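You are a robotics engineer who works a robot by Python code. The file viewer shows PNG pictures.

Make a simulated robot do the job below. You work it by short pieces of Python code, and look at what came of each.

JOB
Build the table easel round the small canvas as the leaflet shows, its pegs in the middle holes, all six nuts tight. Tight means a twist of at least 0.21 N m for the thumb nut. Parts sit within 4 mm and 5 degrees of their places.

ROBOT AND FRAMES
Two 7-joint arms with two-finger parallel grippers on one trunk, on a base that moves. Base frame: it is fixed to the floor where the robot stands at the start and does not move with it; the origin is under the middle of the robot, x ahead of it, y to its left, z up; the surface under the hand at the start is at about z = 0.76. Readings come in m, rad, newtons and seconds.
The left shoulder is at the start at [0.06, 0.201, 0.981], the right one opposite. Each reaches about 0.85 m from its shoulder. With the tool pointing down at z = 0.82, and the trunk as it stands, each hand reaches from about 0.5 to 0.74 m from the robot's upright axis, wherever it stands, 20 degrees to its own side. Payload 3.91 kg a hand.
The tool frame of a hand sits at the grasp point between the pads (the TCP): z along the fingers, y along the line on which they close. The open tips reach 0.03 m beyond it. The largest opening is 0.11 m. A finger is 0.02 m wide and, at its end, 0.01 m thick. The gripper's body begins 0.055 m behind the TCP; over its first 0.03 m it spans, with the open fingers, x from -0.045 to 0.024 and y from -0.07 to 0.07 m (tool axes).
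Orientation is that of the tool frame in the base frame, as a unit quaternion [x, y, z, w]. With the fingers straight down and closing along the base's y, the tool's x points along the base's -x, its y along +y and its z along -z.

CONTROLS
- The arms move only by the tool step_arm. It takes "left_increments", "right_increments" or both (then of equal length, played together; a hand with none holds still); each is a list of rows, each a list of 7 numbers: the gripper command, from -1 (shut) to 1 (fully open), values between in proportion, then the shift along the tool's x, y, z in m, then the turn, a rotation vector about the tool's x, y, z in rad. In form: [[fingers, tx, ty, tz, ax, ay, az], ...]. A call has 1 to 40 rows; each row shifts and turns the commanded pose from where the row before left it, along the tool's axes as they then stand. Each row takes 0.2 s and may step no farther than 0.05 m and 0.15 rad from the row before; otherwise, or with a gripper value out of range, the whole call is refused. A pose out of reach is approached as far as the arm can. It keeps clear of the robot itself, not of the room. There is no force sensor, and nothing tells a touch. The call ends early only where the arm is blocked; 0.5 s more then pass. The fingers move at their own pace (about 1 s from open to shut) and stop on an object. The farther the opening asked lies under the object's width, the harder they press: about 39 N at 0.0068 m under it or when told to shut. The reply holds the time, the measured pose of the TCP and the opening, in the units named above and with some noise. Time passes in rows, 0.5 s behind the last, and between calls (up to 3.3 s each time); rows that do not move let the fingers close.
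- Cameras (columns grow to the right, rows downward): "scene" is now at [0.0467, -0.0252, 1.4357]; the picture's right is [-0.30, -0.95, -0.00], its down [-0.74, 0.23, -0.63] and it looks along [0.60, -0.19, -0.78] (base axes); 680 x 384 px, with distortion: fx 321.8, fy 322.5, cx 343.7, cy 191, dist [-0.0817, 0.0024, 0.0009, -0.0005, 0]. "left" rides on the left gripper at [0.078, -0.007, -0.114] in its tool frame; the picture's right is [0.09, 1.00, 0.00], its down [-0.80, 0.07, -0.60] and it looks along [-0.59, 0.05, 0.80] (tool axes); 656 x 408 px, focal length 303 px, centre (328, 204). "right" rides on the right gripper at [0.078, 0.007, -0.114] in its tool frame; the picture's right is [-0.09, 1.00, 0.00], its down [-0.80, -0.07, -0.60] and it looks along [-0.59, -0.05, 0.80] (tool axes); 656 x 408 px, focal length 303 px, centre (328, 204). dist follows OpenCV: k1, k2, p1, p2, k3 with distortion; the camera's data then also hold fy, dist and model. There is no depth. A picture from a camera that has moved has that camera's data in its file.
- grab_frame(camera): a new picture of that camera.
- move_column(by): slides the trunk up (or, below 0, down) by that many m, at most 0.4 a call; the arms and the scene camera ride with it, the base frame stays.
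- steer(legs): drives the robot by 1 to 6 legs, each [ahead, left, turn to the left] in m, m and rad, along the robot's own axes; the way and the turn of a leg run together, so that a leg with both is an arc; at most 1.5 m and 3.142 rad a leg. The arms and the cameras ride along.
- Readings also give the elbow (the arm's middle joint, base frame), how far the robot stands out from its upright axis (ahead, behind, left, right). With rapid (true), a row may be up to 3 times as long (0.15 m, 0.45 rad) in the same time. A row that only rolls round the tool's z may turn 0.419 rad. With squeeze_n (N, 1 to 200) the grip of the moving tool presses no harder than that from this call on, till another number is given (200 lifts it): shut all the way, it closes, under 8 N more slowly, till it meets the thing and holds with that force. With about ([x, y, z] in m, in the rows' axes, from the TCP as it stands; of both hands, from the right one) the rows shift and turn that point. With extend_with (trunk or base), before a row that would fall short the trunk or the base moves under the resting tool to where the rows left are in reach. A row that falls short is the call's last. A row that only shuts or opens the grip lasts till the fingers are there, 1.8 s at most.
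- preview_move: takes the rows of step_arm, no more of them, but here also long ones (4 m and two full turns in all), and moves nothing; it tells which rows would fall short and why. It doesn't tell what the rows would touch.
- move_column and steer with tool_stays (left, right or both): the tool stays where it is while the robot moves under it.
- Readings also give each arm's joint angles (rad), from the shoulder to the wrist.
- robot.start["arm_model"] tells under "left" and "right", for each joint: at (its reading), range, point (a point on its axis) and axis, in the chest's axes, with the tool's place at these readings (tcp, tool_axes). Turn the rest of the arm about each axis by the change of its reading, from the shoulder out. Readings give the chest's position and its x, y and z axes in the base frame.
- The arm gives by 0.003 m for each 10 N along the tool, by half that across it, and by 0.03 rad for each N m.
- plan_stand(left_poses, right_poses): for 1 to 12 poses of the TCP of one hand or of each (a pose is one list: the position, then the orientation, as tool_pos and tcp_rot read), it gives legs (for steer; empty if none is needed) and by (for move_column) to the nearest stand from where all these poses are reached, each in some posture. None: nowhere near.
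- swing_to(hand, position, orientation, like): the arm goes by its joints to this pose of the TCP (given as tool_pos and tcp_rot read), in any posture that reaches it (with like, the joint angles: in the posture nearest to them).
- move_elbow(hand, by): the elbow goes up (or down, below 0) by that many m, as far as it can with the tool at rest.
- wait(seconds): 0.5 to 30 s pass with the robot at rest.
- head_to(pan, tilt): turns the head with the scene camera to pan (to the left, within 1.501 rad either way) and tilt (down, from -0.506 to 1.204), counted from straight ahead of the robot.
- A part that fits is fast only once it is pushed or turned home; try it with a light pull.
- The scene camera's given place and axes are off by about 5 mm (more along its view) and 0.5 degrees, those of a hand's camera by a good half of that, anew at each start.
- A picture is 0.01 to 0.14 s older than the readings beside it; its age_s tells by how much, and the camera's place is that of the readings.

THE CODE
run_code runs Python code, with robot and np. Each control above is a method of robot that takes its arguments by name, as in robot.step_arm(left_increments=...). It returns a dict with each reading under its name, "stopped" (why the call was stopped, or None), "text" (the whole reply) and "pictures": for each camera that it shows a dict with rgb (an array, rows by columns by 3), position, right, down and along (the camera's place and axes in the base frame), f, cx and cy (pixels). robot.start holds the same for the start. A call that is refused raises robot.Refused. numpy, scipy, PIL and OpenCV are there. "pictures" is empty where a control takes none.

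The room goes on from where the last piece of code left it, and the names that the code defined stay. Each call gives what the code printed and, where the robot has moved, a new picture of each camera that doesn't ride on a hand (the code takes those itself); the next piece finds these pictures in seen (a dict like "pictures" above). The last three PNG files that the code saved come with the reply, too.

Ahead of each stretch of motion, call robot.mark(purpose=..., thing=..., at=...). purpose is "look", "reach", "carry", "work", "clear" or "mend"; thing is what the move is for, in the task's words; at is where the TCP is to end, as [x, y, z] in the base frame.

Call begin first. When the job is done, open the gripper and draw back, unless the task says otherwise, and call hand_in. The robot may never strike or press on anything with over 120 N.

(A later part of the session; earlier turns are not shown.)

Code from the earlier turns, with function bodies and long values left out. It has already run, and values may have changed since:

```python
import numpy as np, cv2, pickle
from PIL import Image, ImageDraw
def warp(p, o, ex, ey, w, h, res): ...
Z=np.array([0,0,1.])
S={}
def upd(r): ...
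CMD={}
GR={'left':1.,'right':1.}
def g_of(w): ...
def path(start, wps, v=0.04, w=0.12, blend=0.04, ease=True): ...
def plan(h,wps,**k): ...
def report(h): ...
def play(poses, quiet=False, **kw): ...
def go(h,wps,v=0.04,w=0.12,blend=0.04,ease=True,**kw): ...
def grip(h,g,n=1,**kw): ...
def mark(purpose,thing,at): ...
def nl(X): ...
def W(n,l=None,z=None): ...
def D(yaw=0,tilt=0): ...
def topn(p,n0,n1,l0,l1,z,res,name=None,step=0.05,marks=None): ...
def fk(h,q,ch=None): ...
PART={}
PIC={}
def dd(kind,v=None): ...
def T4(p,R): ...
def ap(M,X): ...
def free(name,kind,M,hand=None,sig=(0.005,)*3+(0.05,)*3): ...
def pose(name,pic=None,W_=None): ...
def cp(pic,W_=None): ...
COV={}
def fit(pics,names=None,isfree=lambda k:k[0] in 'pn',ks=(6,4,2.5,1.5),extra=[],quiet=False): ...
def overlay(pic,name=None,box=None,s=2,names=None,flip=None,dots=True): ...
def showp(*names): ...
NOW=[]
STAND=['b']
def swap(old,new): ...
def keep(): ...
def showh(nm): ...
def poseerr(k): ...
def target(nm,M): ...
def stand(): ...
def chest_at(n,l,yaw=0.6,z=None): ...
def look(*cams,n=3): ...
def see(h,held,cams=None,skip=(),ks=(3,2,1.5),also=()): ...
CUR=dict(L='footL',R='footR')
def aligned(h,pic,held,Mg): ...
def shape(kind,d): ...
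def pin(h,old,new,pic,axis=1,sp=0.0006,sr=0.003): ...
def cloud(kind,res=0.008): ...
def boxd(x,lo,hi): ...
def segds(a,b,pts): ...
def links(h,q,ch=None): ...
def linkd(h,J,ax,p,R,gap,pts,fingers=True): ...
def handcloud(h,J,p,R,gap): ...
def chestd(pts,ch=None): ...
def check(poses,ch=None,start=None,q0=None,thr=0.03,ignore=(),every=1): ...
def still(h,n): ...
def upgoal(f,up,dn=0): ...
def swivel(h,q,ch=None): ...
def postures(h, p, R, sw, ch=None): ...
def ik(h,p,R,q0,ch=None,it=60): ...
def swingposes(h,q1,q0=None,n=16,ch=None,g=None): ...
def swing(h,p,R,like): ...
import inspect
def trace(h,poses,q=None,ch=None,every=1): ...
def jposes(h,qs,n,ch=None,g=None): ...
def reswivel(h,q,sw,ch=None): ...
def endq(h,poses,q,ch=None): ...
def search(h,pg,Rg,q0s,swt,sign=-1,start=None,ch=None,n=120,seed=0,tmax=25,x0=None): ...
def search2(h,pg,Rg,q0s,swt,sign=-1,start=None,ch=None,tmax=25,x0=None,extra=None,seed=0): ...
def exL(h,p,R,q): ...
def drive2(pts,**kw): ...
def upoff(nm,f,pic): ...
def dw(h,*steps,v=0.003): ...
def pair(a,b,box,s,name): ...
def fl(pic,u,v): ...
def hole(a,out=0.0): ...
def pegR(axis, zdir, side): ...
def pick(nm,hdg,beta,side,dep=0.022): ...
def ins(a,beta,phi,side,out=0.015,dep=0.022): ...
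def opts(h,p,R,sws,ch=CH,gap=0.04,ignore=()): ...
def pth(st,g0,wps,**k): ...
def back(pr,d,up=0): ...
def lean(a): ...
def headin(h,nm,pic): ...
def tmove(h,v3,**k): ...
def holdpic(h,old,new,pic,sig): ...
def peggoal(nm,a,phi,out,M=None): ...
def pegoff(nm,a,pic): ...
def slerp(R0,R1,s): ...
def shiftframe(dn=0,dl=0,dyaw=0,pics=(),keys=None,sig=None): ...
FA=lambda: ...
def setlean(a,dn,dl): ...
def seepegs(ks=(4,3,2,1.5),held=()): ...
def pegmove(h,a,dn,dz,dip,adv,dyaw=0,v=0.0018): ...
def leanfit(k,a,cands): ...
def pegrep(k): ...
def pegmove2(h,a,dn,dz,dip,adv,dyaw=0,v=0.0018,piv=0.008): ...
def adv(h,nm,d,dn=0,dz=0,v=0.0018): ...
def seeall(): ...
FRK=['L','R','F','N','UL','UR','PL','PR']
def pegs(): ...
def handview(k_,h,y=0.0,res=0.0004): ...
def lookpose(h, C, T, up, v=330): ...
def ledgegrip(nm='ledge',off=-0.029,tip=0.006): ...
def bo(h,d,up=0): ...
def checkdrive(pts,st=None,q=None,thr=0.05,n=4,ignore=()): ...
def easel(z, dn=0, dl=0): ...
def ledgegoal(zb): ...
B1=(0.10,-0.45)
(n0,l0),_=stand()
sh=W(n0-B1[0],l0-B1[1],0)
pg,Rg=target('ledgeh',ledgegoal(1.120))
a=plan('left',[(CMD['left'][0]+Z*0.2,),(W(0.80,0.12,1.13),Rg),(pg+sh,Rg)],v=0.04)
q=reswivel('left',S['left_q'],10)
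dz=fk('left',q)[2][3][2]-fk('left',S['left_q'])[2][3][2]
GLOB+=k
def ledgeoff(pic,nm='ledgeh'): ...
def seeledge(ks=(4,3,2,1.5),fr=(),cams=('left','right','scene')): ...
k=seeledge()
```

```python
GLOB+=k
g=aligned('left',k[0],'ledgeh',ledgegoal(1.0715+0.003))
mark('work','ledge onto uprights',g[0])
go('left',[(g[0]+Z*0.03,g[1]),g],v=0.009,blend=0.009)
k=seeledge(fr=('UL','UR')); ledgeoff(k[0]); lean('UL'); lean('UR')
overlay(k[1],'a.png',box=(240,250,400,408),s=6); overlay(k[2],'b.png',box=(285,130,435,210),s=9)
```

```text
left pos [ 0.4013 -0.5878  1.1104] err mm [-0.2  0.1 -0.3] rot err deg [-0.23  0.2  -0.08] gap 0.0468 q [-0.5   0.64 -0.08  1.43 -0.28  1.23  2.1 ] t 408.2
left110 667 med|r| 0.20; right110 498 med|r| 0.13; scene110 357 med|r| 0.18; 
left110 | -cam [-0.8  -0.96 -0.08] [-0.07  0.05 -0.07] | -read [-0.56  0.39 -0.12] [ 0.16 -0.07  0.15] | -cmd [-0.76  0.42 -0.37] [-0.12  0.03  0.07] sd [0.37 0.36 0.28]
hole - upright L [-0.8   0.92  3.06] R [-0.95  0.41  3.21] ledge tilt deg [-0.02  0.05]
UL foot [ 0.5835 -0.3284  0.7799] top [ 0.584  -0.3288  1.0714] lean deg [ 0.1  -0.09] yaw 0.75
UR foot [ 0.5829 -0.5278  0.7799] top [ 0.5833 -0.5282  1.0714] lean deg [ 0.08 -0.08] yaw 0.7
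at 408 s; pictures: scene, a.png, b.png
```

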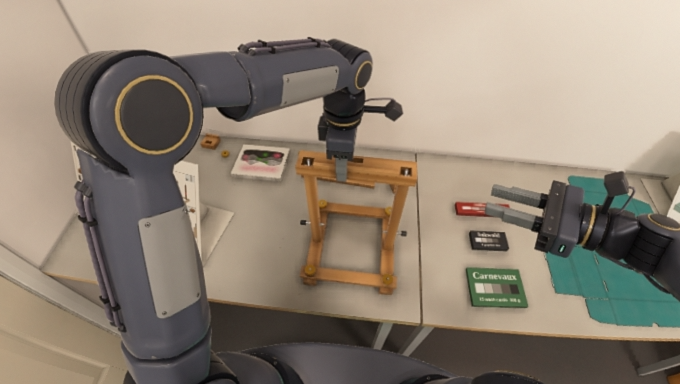

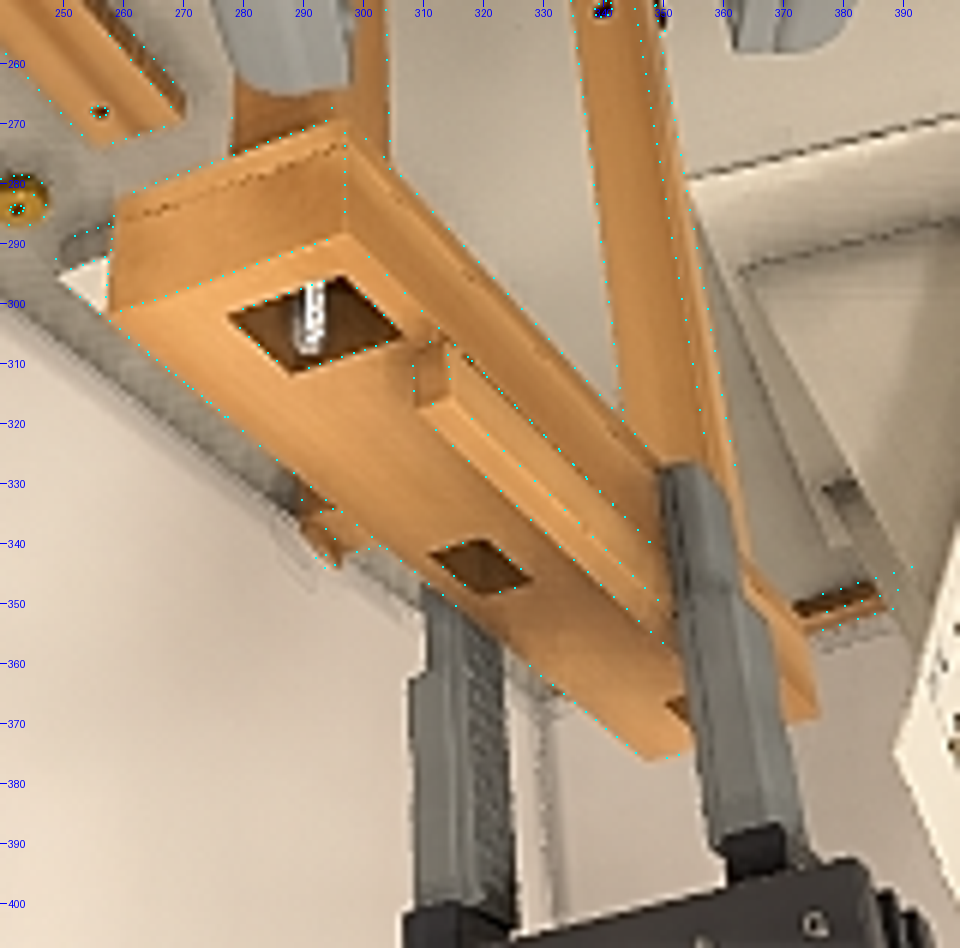

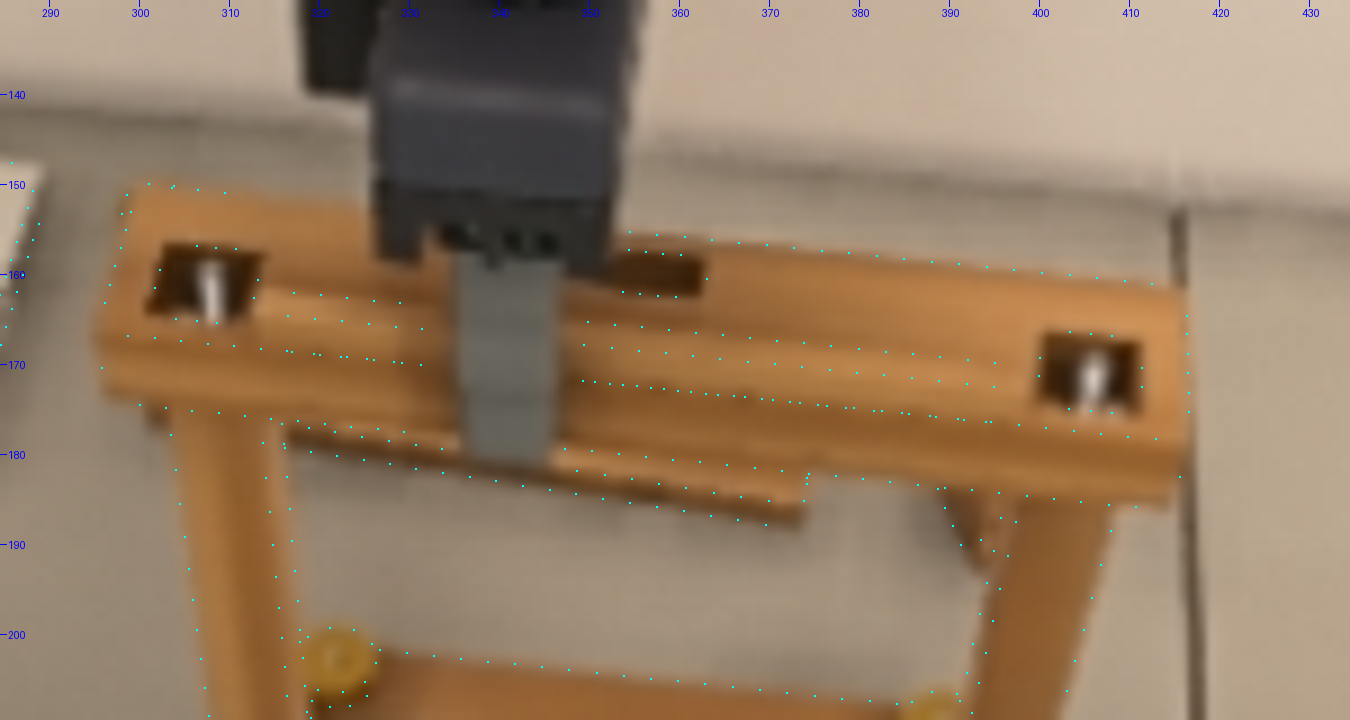

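```python
def freefit(nm,k,keys=('UL','UR'),dims=False,only=None):
    free('tmp',PART[nm]['kind'],pose(nm,k[0]),sig=[0.002]*3+[0.006]*3); sv={}
    for p in k: sv[p]=list(PIC[p]['parts']); PIC[p]['parts']=['tmp' if x==nm else x for x in sv[p]]
    fr=['p:tmp']+['p:'+CUR[a] for a in keys]
    fit(k,names=only or [x for x in NOW if x not in('clamp','mast')]+['tmp'],isfree=lambda q:q[0]=='n' or q in fr,ks=(2,1.5,1.5))
    ims=[overlay(k[0],None,box=(240,250,400,408),s=4),overlay(k[-1],None,box=(285,130,435,210),s=8)]
    for p in k: PIC[p]['parts']=sv[p]
    print(COV['p:tmp']*1000); return ims
ims=freefit('ledgeh',k[1:]); ledgeoff(None,'tmp'); ims[0].save('a.png'); ims[1].save('b.png')
ims=freefit('ledgeh',k[1:],only=['tmp',CUR['UL'],CUR['UR']]); ledgeoff(None,'tmp')
```

```text
right110 496 med|r| 0.13; scene110 357 med|r| 0.17; 
[0.3753 0.4404 0.4175 4.1467 2.2583 2.5695]
hole - upright L [-0.52  1.15  2.87] R [-0.76  0.67  3.01] ledge tilt deg [-0.19  0.05]
right110 292 med|r| 0.12; scene110 136 med|r| 0.16; 
[0.6074 0.6431 0.5511 4.1954 2.4074 2.6472]
hole - upright L [-0.68  1.04  3.13] R [-0.77  0.68  3.26] ledge tilt deg [-0.2   0.04]
at 408 s; pictures: a.png, b.png
```

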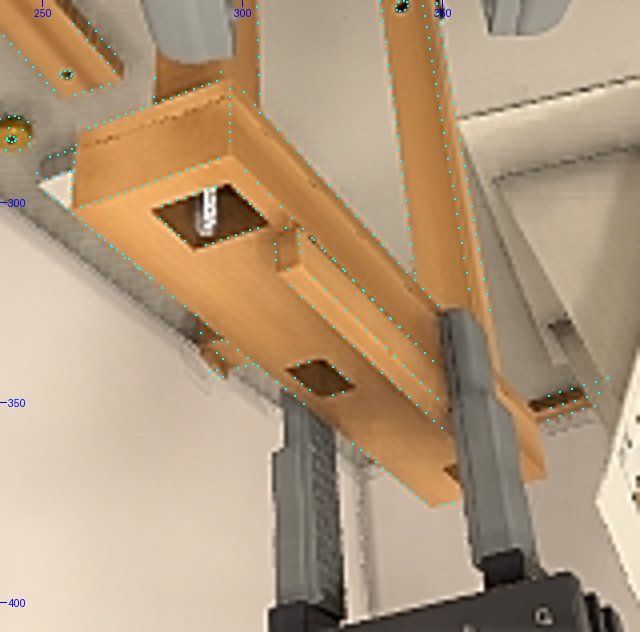

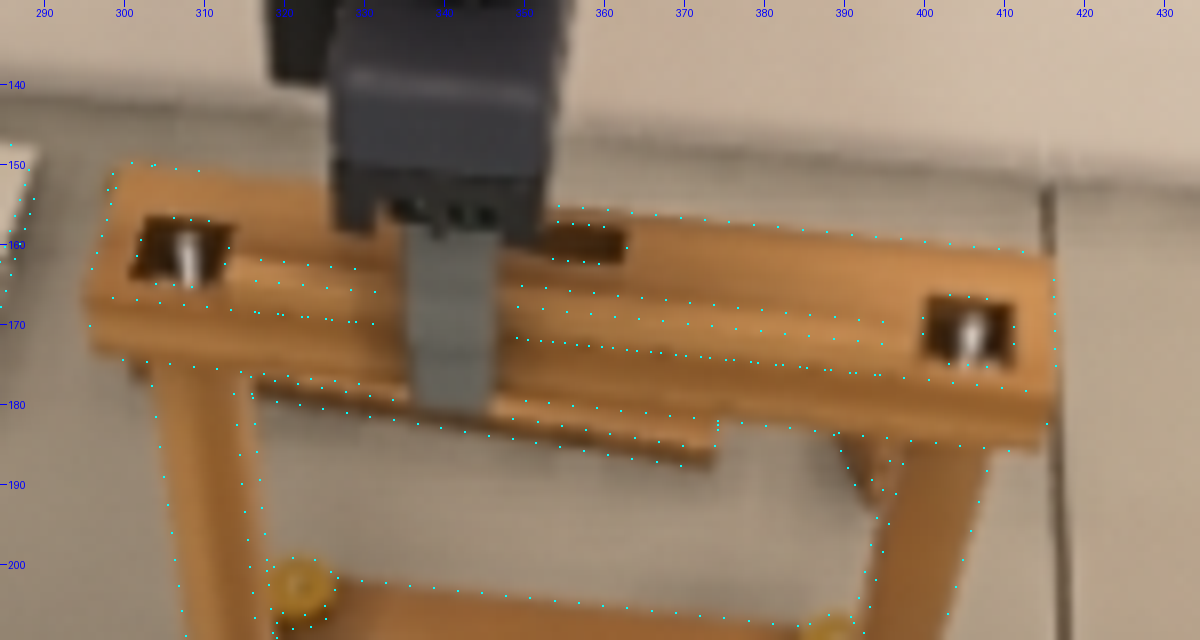

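```python
play({'left':dw('left',(0.75,-0.8,-1.5),(0.75,-0.8,-6.5),v=0.0013)})
k=seeledge(fr=('UL','UR')); ledgeoff(k[0]); lean('UL'); lean('UR')
overlay(k[1],'a.png',box=(240,250,400,408),s=6); overlay(k[2],'b.png',box=(285,130,435,210),s=9)
```

```text
left pos [ 0.4018 -0.5879  1.1034] err mm [-0.1  1.  -0.8] rot err deg [-0.23  0.2  -0.08] gap 0.0468 q [-0.5   0.65 -0.09  1.43 -0.28  1.22  2.1 ] t 409.8
left111 674 med|r| 0.19; right111 483 med|r| 0.14; scene111 361 med|r| 0.17; 
left111 | -cam [ 0.52 -0.7  -0.44] [0.01 0.05 0.03] | -read [ 0.13 -0.06  0.89] [ 0.14 -0.04  0.12] | -cmd [-0.32  0.86  0.13] [-0.15  0.05  0.04] sd [0.37 0.36 0.28]
hole - upright L [ 0.03  0.21 -2.99] R [ 0.2  -0.24 -2.72] ledge tilt deg [0.   0.07]
UL foot [ 0.5834 -0.3282  0.7799] top [ 0.5844 -0.3285  1.0714] lean deg [ 0.2  -0.06] yaw 0.55
UR foot [ 0.5829 -0.528   0.7799] top [ 0.5833 -0.528   1.0714] lean deg [ 0.07 -0.  ] yaw 0.65
at 410 s; pictures: scene, a.png, b.png
```

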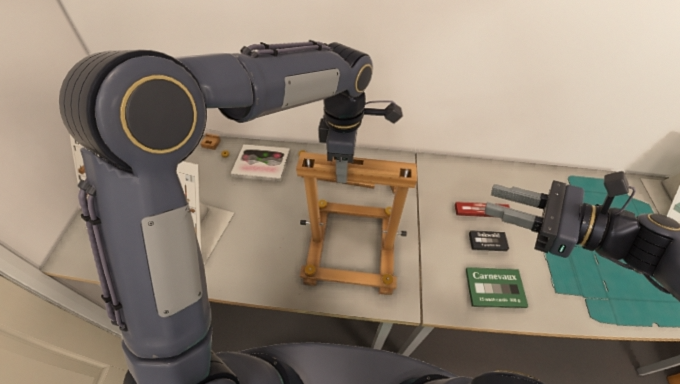

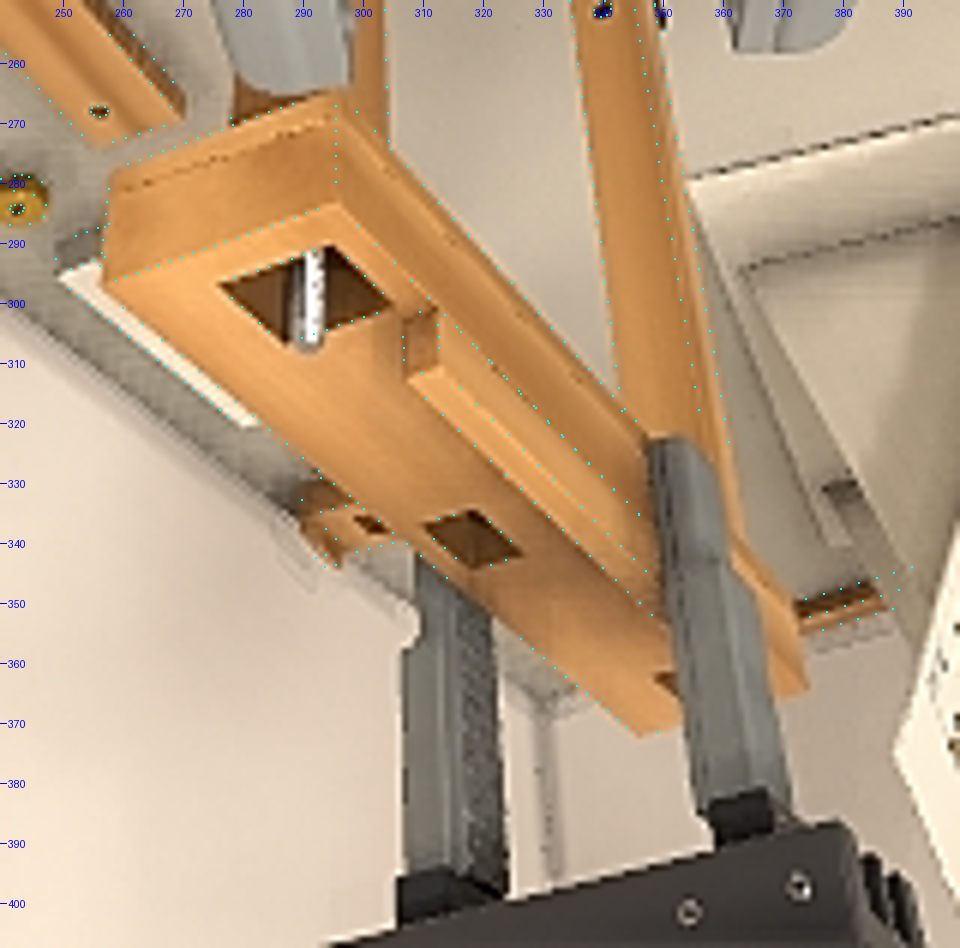

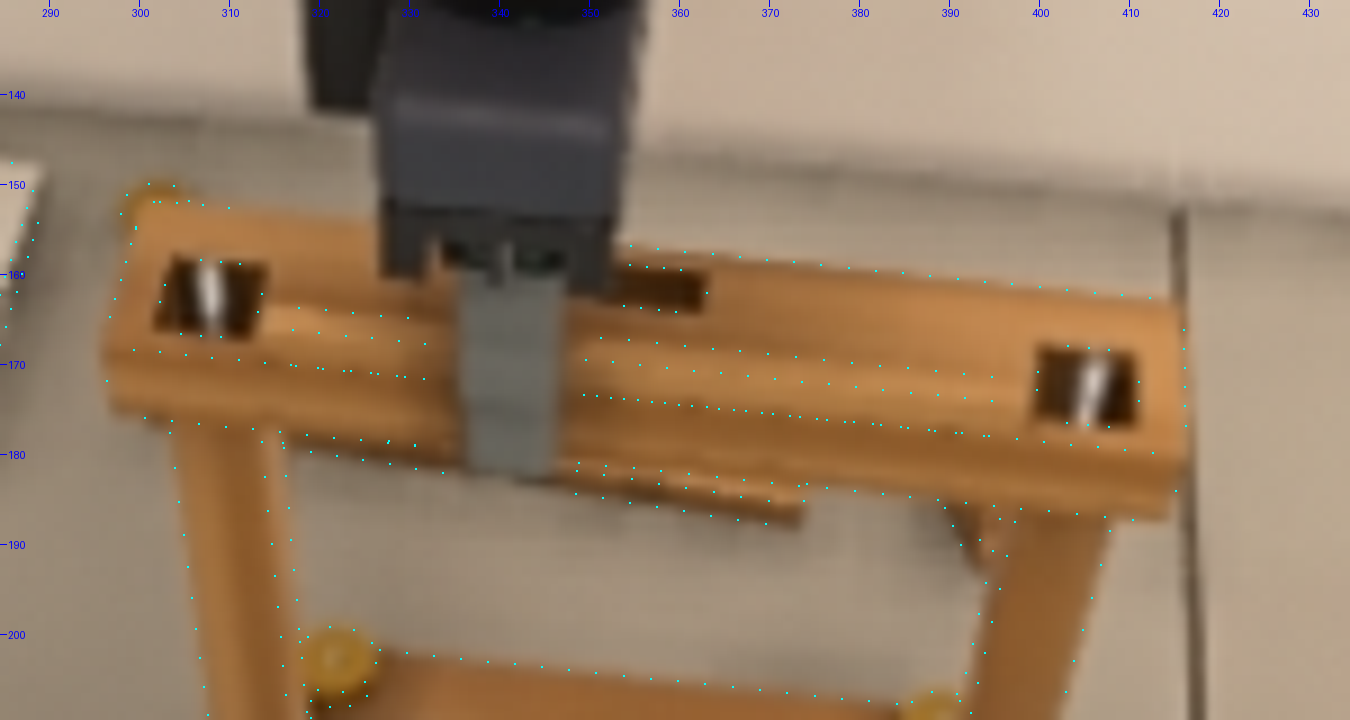

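```python
g=aligned('left',k[0],'ledgeh',ledgegoal(0.97)); p0=CMD['left'][0]
mark('work','ledge onto pegs',target('ledgeh',ledgegoal(0.861))[0])
r=play({'left':plan('left',[(p0-Z*0.024,)],v=0.004,ease=False)})
if abs(S['left'][0][2]-CMD['left'][0][2])<0.0025:
    play({'left':plan('left',[(g[0],)],v=0.008,blend=0.008)})
k=seeledge(fr=('UL','UR')); ledgeoff(k[0]); lean('UL'); lean('UR')
overlay(k[1],'a.png',s=2); overlay(k[2],'b.png',box=(270,100,470,300),s=5)
```

```text
left pos [ 0.403  -0.5901  1.08  ] err mm [ 1.1 -1.2 -0.2] rot err deg [-0.23  0.2  -0.08] gap 0.0468 q [-0.49  0.68 -0.09  1.47 -0.28  1.15  2.1 ] t 411.6
left pos [ 0.4031 -0.5886  1.0041] err mm [ 1.5  0.2 -1.6] rot err deg [-0.23  0.2  -0.08] gap 0.0468 q [-0.46  0.79 -0.12  1.55 -0.3   0.95  2.11] t 414.2
left112 885 med|r| 0.18; right112 405 med|r| 0.14; scene112 274 med|r| 0.27; 
left112 | -cam [ 0.45 -0.99 -0.82] [-0.01 -0.03 -0.03] | -read [-1.13 -0.38  1.08] [ 0.16 -0.01  0.18] | -cmd [ 0.24  0.34 -0.47] [-0.12  0.09  0.09] sd [0.39 0.36 0.27]
hole - upright L [   0.36   -0.2  -102.04] R [   0.49   -0.19 -101.86] ledge tilt deg [0.04 0.05]
UL foot [ 0.5839 -0.3281  0.7799] top [ 0.5843 -0.3288  1.0714] lean deg [ 0.09 -0.13] yaw 0.37
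UR foot [ 0.5827 -0.5285  0.7799] top [ 0.5836 -0.5285  1.0714] lean deg [ 0.18 -0.01] yaw 0.76
at 414 s; pictures: scene, a.png, b.png
```

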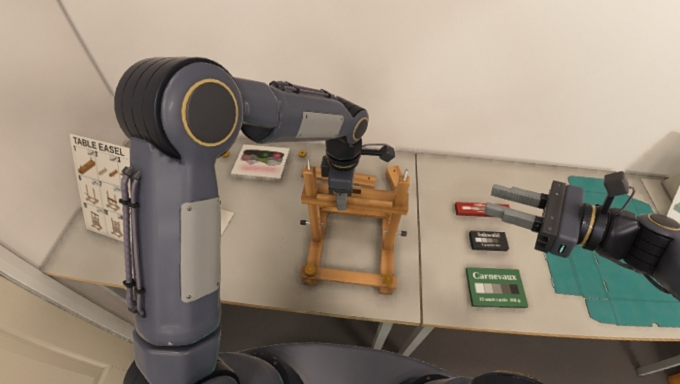

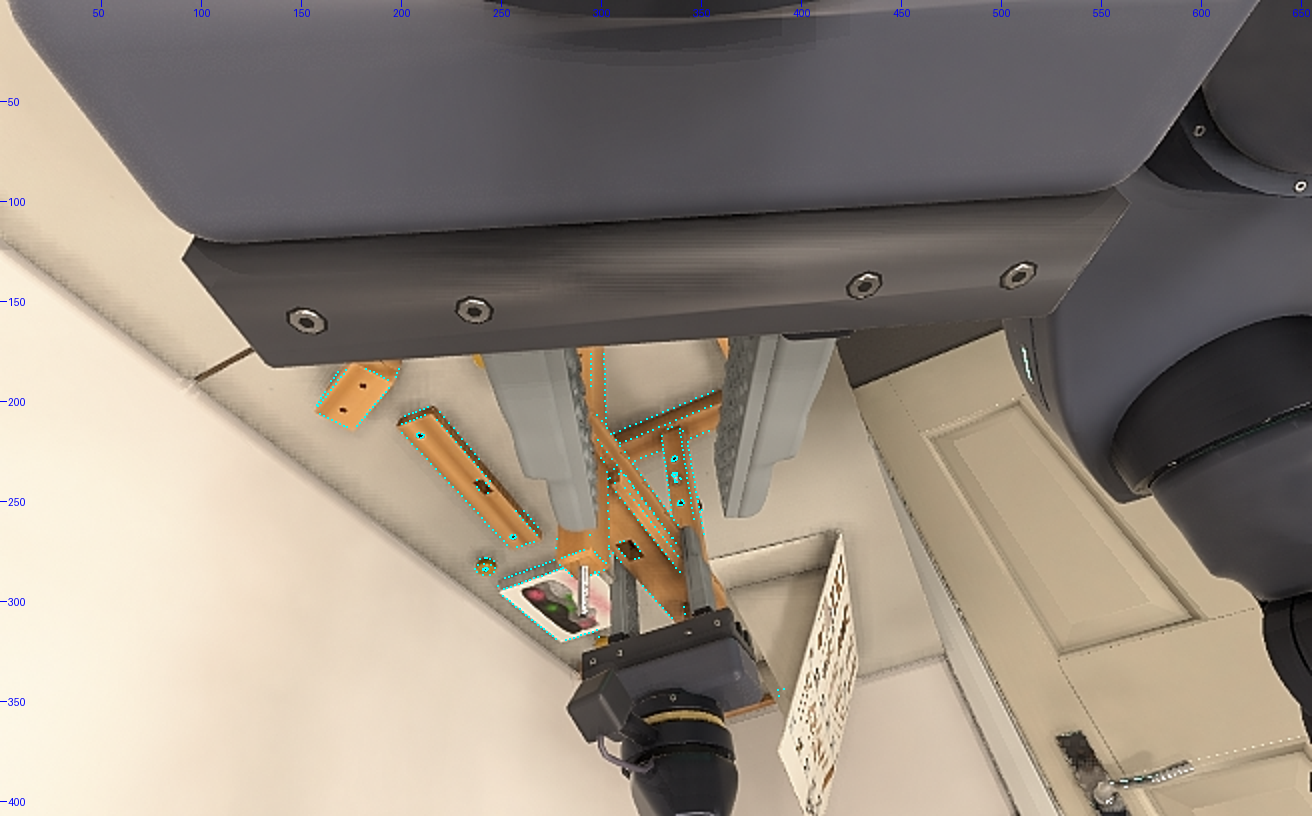

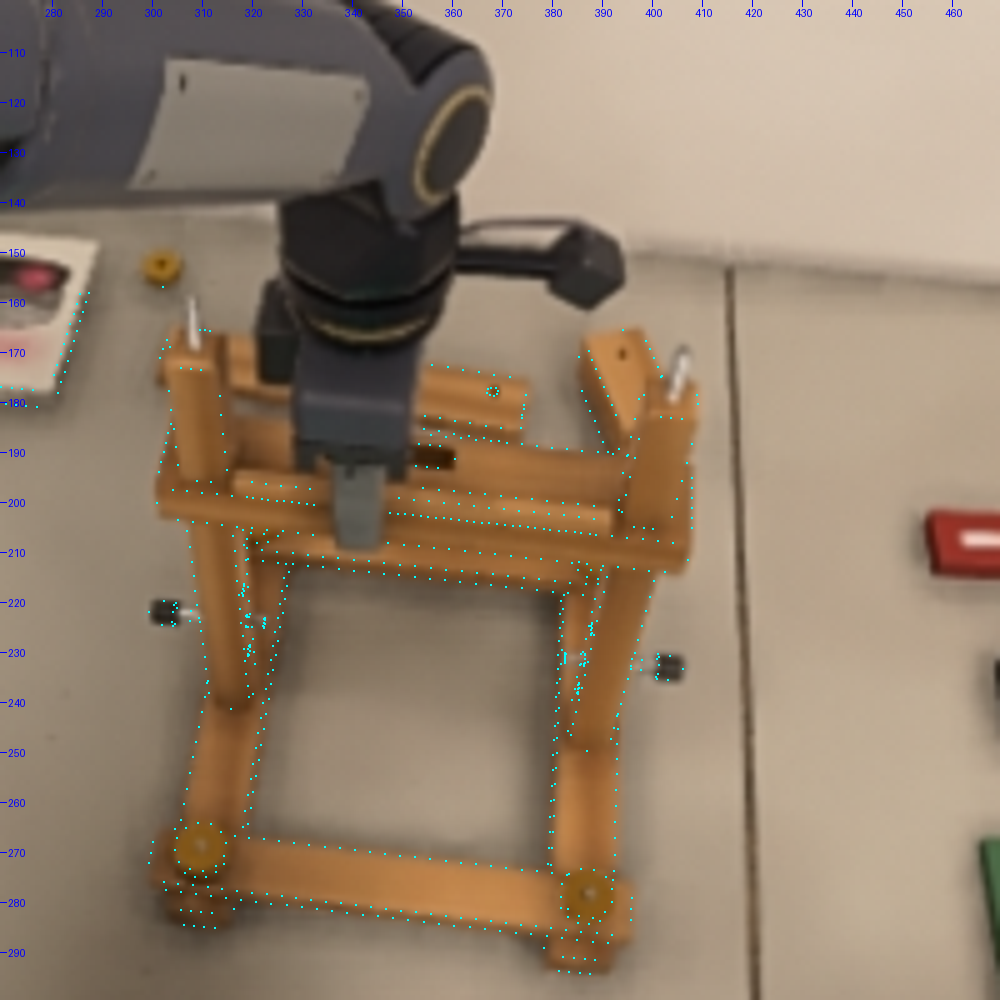

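```python
g=aligned('left',k[0],'ledgeh',ledgegoal(0.8595)); print(nl(g[0]-CMD['left'][0]))
play({'left':plan('left',[(g[0]+Z*0.007,)],v=0.009,blend=0.009)+path((g[0]+Z*0.007,CMD['left'][1],-1),[(g[0],CMD['left'][1],-1)],v=0.0025,ease=False)})
k=seeledge(fr=('UL','UR','PL','PR')); ledgeoff(k[0]); lean('UL'); lean('UR'); pegs(); print(nl(pose('ledgeh',k[0])[:3,3]))
overlay(k[2],'b.png',box=(280,140,430,300),s=6)
```

```text
[-0.0007  0.0003 -0.1099]
left pos [ 0.401  -0.5902  0.8975] err mm [-0.  -2.   1.7] rot err deg [-0.2  -0.06  0.08] gap 0.0468 q [-0.4   1.   -0.14  1.58 -0.33  0.7   2.14] t 417.6
left113 1076 med|r| 0.16; right113 285 med|r| 0.13; scene113 209 med|r| 0.20; 
left113 | -cam [-1.16 -0.57 -0.6 ] [ 0.1   0.04 -0.  ] | -read [-0.91  1.18 -0.89] [0.09 0.14 0.05] | -cmd [-0.24 -0.66  0.84] [-0.07  0.01  0.13] sd [0.39 0.36 0.24]
hole - upright L [   0.01   -0.94 -210.51] R [   0.15   -1.35 -210.58] ledge tilt deg [-0.04 -0.01]
UL foot [ 0.5833 -0.3285  0.7798] top [ 0.5836 -0.3286  1.0713] lean deg [ 0.07 -0.02] yaw 0.59
UR foot [ 0.5823 -0.5278  0.7799] top [ 0.5834 -0.5285  1.0714] lean deg [ 0.21 -0.14] yaw 0.2
peg L head out 16.0 tilt [ 0.   0.  -0.3]
peg R head out 16.2 tilt [-0.3 -0.  -0.4]
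[ 0.5887 -0.4294  0.8608]
at 418 s; pictures: scene, b.png
```

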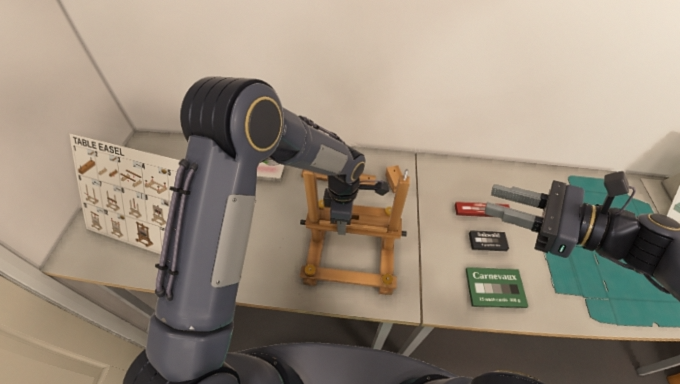

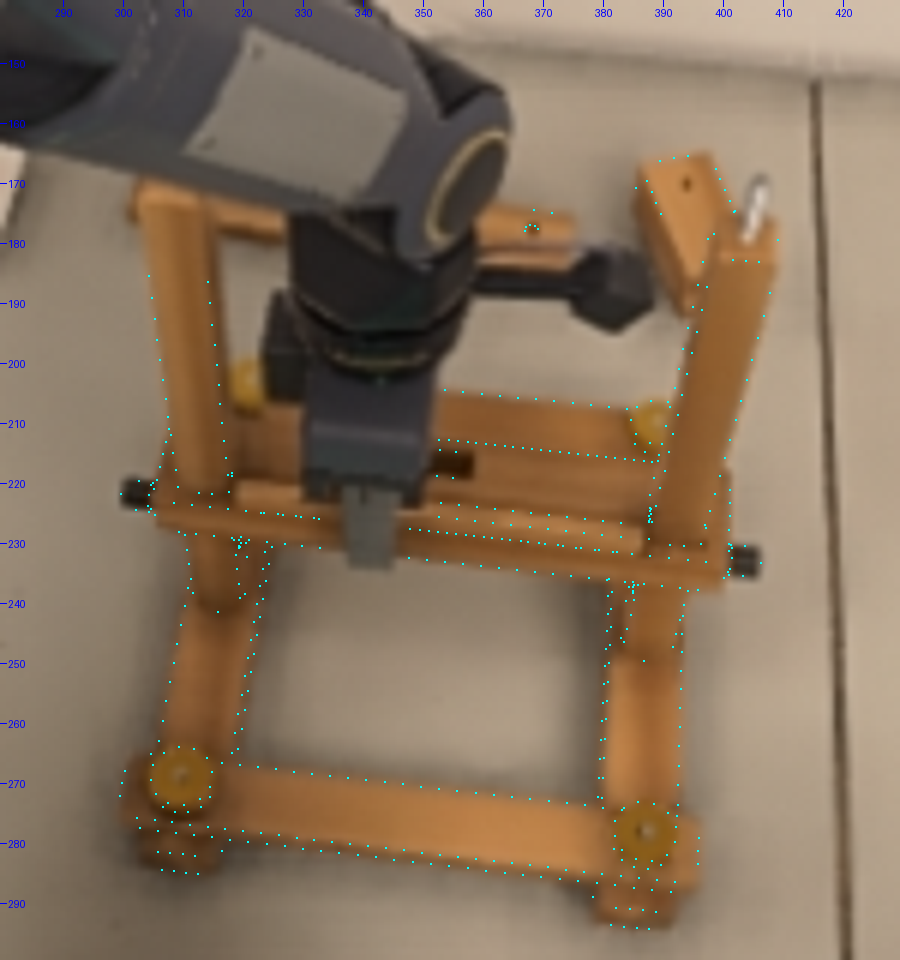

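```python
KL=k
fit(['left105','left106'],names=['mast'],isfree=lambda q:q=='p:mast',ks=(3,2,1.5)); showp('mast')
overlay('left105','a.png',box=(230,170,470,270),s=6,names=['mast'])
c=cp('left105')
im=topn(c,0.5,0.99,0.25,0.52,0.758,0.0005) if False else None
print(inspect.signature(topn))
a=warp(c,W(0.99,0.52,0.758),W(0,-1,0),W(-1,0,0),540,980,0.0005); im=Image.fromarray(a); d=ImageDraw.Draw(im)
for l in np.arange(0.26,0.52,0.02): d.line([((0.52-l)/0.0005,0),((0.52-l)/0.0005,10)],fill=(0,0,255)); d.text(((0.52-l)/0.0005-10,12),'%.2f'%l,fill=(0,0,255))
for n in np.arange(0.5,0.99,0.05): d.line([(0,(0.99-n)/0.0005),(10,(0.99-n)/0.0005)],fill=(0,0,255)); d.text((12,(0.99-n)/0.0005-5),'%.2f'%n,fill=(0,0,255))
im.save('b.png')
```

```text
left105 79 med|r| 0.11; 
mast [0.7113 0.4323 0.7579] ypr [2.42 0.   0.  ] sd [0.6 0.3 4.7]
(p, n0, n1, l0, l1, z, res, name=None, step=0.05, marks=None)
at 418 s; pictures: a.png, b.png
```

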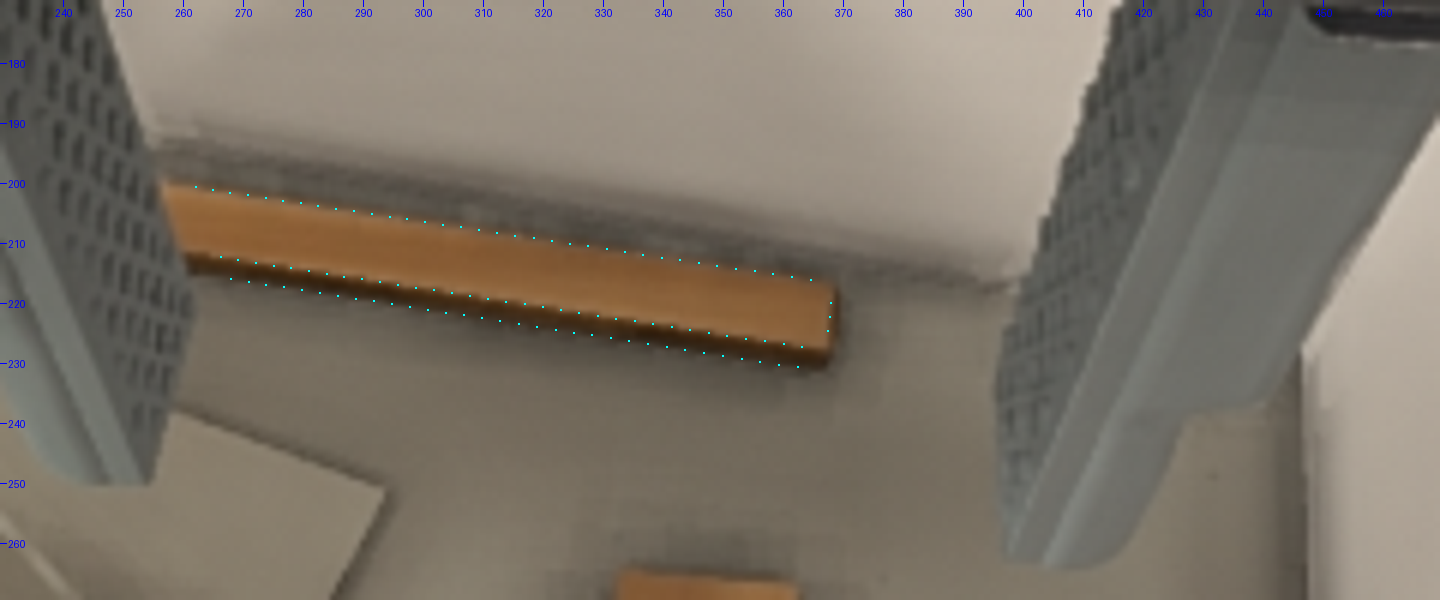

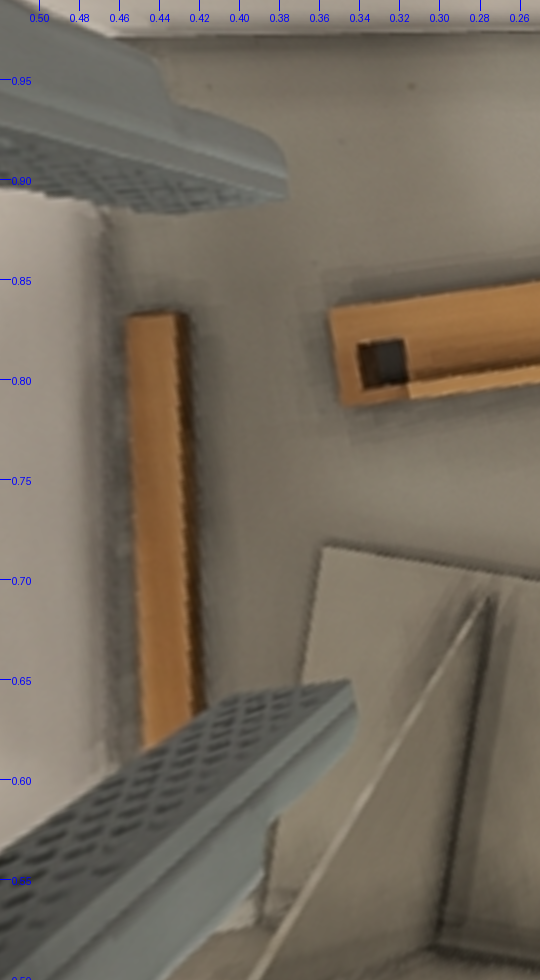

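```python
showp('canvas','clamp','bar','nut3','nut5')
M=pose('ledgeh',KL[0]); free('ledgeE','ledge',easel(0.8607)@T4([0,-dd('ledge')['hy'],0],np.eye(3)),sig=[0.001,0.001,0.0007,0.02,0.005,0.005]); swap('ledgeh','ledgeE'); CUR['LE']='ledgeE'; FRK.append('LE')
def hookpose(edge,out,R,corner):
    # the finger's lowest corner (tool coords) goes to edge+out
    return edge+out-R.apply(corner),R
Mm=pose('mast'); dm=dd('mast'); em=ap(Mm,[dm['L']/2-0.018,dm['W']/2,dm['H']]); print('mast edge',nl(em))
RH=D(92.4,40); hkL=hookpose(em,Mm[:3,1]*0.003-Z*0.0035,RH,[0.01,0,0.03])
Mc=pose('canvas'); dc=dd('canvas'); yb=Mc[:3,1]*np.sign(Mc[:3,1]@W(1,0,0)); ec=Mc[:3,3]+yb*dc['W']/2+Z*dc['H']; cy=np.degrees(np.arctan2(nl(yb)[1],nl(yb)[0])); print('canvas edge',nl(ec),cy)
RC_=D(cy,20); hkR=hookpose(ec,yb*0.010-Z*0.012,RC_,[0.01,0,0.03]); print(nl(hkL[0]),nl(hkR[0]))
A2=(0.27,0.05); (n0,l0),_=stand(); sh=W(n0-A2[0],l0-A2[1],0); g70=g_of(0.07)
aL=pth(CMD['left'],g70,[(CMD['left'][0]+Z*0.235,),(W(0.79,0.34,1.11)+sh,D(92.4,10),-1)],v=0.04,blend=0.03)
aR=plan('right',[(W(0.90,-0.085,1.03)+sh+W(-0.08,-0.09,0.05),slerp(CMD['right'][1],RC_,0.6),1),(W(0.90,-0.085,1.03)+sh,RC_)],v=0.04)
qe=check({'left':aL,'right':aR},thr=0.04); trace('left',aL,every=5); trace('right',aR,every=4)
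GR0=dict(GR); GR.update(left=-1,right=1)
CH,st=checkdrive([(0.11,-0.235),A2],{'left':aL[-1][:2],'right':aR[-1][:2]},qe,thr=0.05)
b1=pth(st['left'],-1,[(hkL[0]+W(0,-0.02,0.10),RH),hkL],v=0.04); b2=pth(st['right'],1,[(hkR[0]+Z*0.06,),hkR],v=0.04)
q2=check({'left':b1,'right':b2},ch=CH,start=st,q0=qe,thr=0.06); GR.update(GR0)
```

```text
canvas [ 0.8593 -0.0851  0.758 ] ypr [90.02  0.    0.  ] sd [0.3 0.3 1.5]
clamp [0.9304 0.1299 0.7579] ypr [-96.69   0.     0.  ] sd [0.5 0.5 6.3]
bar [ 0.8305 -0.357   0.7581] ypr [85.76  0.    0.  ] sd [0.3 0.3 0.8]
nut3 [ 0.916  -0.2177  0.758 ] ypr [-0.  0.  0.] sd [0.4 0.4 0.1]
nut5 [0.8815 0.0545 0.758 ] ypr [-0.  0.  0.] sd [0.6 0.6 0.1]
mast edge [0.8133 0.4487 0.7694]
canvas edge [ 0.9288 -0.0851  0.7759] 0.022912157127718203
[0.8136 0.4401 0.7953] [ 0.9379 -0.0851  0.7955]
rows 22 ik err 0.0000 {'left': ([-0.2, 0.54, -0.24, 1.38, -0.42, 1.26, 1.73], [0.33, -0.18, 1.41]), 'right': ([0.21, 0.91, 0.68, 1.33, -1.15, 1.03, 0.76], [0.42, -0.78, 1.31])}
   l.cam-upR_76 3@0; l.finger-upL_75 11@7; l.finger-ledgeE 12@0; l.body-upL_75 16@2; l.wrist-upL_75 16@0; l.fore-upL_75 31@0; r.cam-upR_76 32@21
  0 [-0.41  0.95 -0.14  1.58 -0.32  0.75  2.14] 12 0.0000 [ 0.41 -0.29  1.35]
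  5 [-0.51  0.65 -0.1   1.42 -0.27  1.24  2.1 ] 16 0.0000 [ 0.33 -0.25  1.42]
  10 [-0.29  0.54 -0.21  1.42 -0.39  1.27  1.83] 15 0.0000 [ 0.32 -0.2   1.42]
  12 [-0.2   0.54 -0.24  1.38 -0.42  1.26  1.73] 14 0.0000 [ 0.33 -0.18  1.41]
  0 [1.8  0.54 1.5  2.07 0.57 0.97 1.17] -52 0.0000 [ 0.13 -0.91  1.35]
  4 [1.34 0.59 1.24 1.8  0.22 1.04 1.12] -54 0.0000 [ 0.21 -0.92  1.33]
  8 [ 1.    0.68  1.07  1.56 -0.13  1.13  1.03] -56 0.0000 [ 0.28 -0.91  1.32]
  12 [ 0.73  0.77  0.95  1.37 -0.46  1.19  0.88] -57 0.0000 [ 0.34 -0.88  1.31]
  16 [ 0.47  0.82  0.83  1.35 -0.77  1.12  0.81] -55 0.0000 [ 0.38 -0.84  1.31]
  20 [ 0.24  0.9   0.69  1.34 -1.1   1.04  0.77] -51 0.0000 [ 0.42 -0.78  1.31]
  21 [ 0.21  0.91  0.68  1.33 -1.15  1.03  0.76] -50 0.0000 [ 0.42 -0.78  1.31]
  at [ 0.1 -0.4] r.cam-upR_76 3@0
  at [ 0.11 -0.35] r.cam-upR_76 35@0
  at [ 0.11 -0.24] r.cam-upL_75 21@0
rows 10 ik err 0.0000 {'left': ([-0.09, 1.34, -0.54, 1.25, -0.83, 0.75, 2.24], [0.65, 0.26, 1.21]), 'right': ([0.23, 1.39, 0.48, 1.07, -1.37, 0.72, 0.83], [0.66, -0.24, 1.16])}
   l.finger-mast 0@9; l-leftwall 2@9; r.finger-canvas 4@6; r-table 5@6; l-table 7@9; r-backwall 18@5; r.finger-nut3 47@6; l.fore-leaflet 52@9; r.elbow-upL_75 56@6
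at 418 s; pictures: none, as the robot has not moved
```

```python
g0=g_of(0.002)
mark('clear','ledge',CMD['left'][0]+Z*0.235)
grip('left',g70,quiet=True)
aL=plan('left',[(CMD['left'][0]+Z*0.24,),(W(0.79,0.34,1.11)+sh+Z*0.02,D(92.4,10),g0)],v=0.035,blend=0.03)
check({'left':aL},thr=0.03); play({'left':aL})
k=see('right',None,cams=('right','scene'),skip=('clamp','mast'),also=[CUR[a] for a in('UL','UR','PL','PR','LE')],ks=(3,2,1.5)); lean('UL'); lean('UR'); pegs(); showp('ledgeE'); GLOB+=k
checkdrive([(0.11,-0.235),A2],thr=0.05)
overlay(k[1],'b.png',box=(280,140,430,300),s=6); keep()
```

```text
rows 15 ik err 0.0000 {'left': ([-0.21, 0.53, -0.24, 1.34, -0.42, 1.32, 1.72], [0.32, -0.18, 1.42])}
   l.cam-upR_76 3@0; l.finger-upL_75 7@9; l.finger-ledgeE 12@0; l.body-upL_75 16@3; l.wrist-upL_75 16@0; l.fore-upL_75 29@0
left pos [ 0.5174 -0.3822  1.1301] err mm [ 1.1 -1.1  0.1] rot err deg [ 0.01  0.3  -0.24] gap 0.0 q [-0.21  0.53 -0.23  1.34 -0.42  1.32  1.72] t 422.4
right114 454 med|r| 0.14; scene114 367 med|r| 0.18; 
right114 | -cam [-1.21 -0.73 -0.55] [-0.03 -0.01 -0.  ] | -read [-0.8  -2.24 -1.22] [-0.1   0.16 -0.15] | -cmd [ 0.08 -0.92 -1.32] [-0.1   0.16 -0.15] sd [0.43 0.46 0.47]
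UL foot [ 0.5835 -0.3286  0.7799] top [ 0.5845 -0.3277  1.0714] lean deg [0.19 0.17] yaw 0.6
UR foot [ 0.5827 -0.5281  0.7798] top [ 0.5836 -0.529   1.0713] lean deg [ 0.17 -0.17] yaw 0.19
peg L head out 16.0 tilt [ 0.   0.  -0.5]
peg R head out 15.9 tilt [-0.3 -0.  -0.4]
ledgeE [ 0.589  -0.4287  0.8606] ypr [-90.11  -0.03  -1.75] sd [ 0.5  0.4  0.5 11.3  4.3  2.9]
  at [ 0.23 -0.02] r.body-upL_75 40@0
at 422 s; pictures: scene, b.png
```

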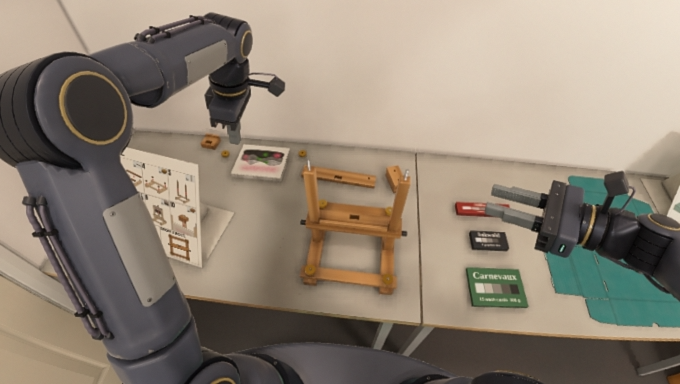

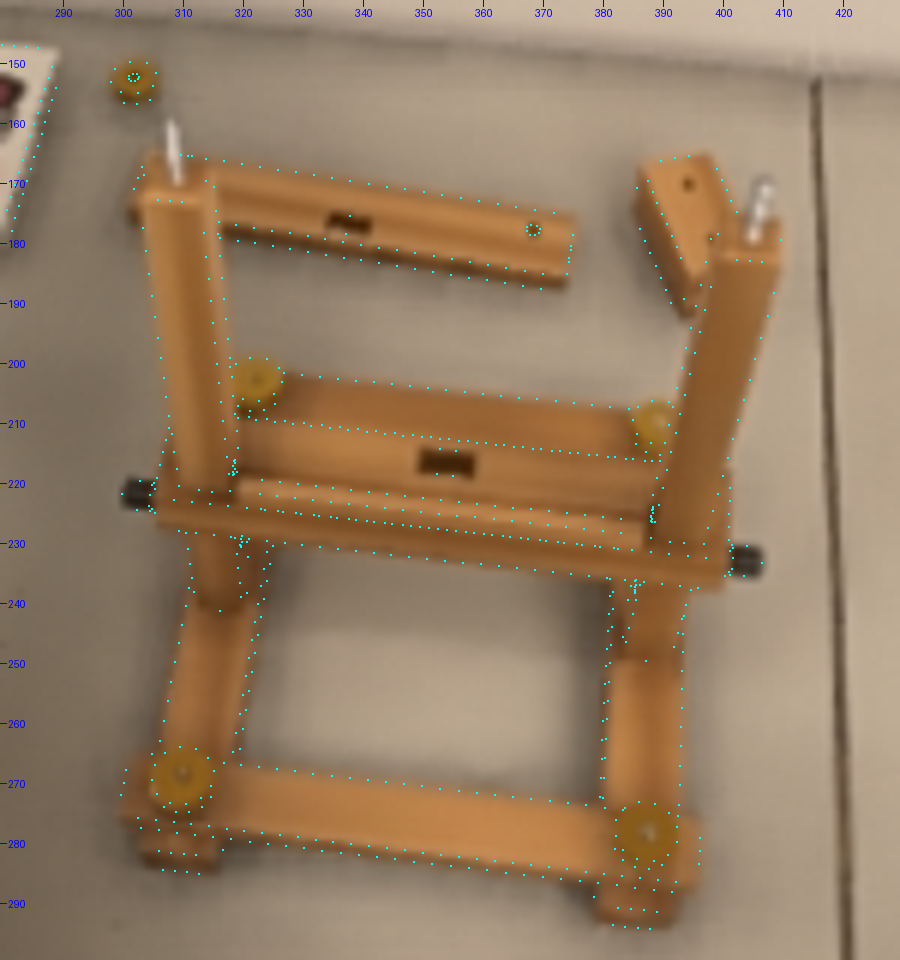

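```python
mark('reach','mast',hkL[0])
r=drive2([(0.11,-0.235),A2]); print(r['stands out'])
k=look('left','scene','right'); fit(k,names=[x for x in NOW if x not in('clamp',)],isfree=lambda q:q[0]=='n' or q=='s:'+STAND[0],ks=(4,3,2,1.5)); poseerr(k[0]); GLOB+=k
overlay(k[0],'a.png',s=2); overlay(k[1],'b.png',s=2); K115=k
```

```text
stand [0.2746 0.0468] 0.6891386729764974 z 1.1309 L [0.7954 0.3355 1.1299] R [ 0.6482 -0.181   1.1677] t 426.2
[0.584, 0.287, 0.327, 0.53]
left115 121 med|r| 0.15; scene115 491 med|r| 0.19; right115 41 med|r| 0.20; 
left115 | -cam [-0.61 -0.32 -0.35] [-0.    0.06  0.04] | -read [ 0.39  0.65 -0.24] [0.1  0.05 0.  ] | -cmd [ 0.39  0.65 -0.24] [0.1  0.05 0.  ] sd [0.51 0.53 0.65]
at 426 s; pictures: scene, a.png, b.png
```

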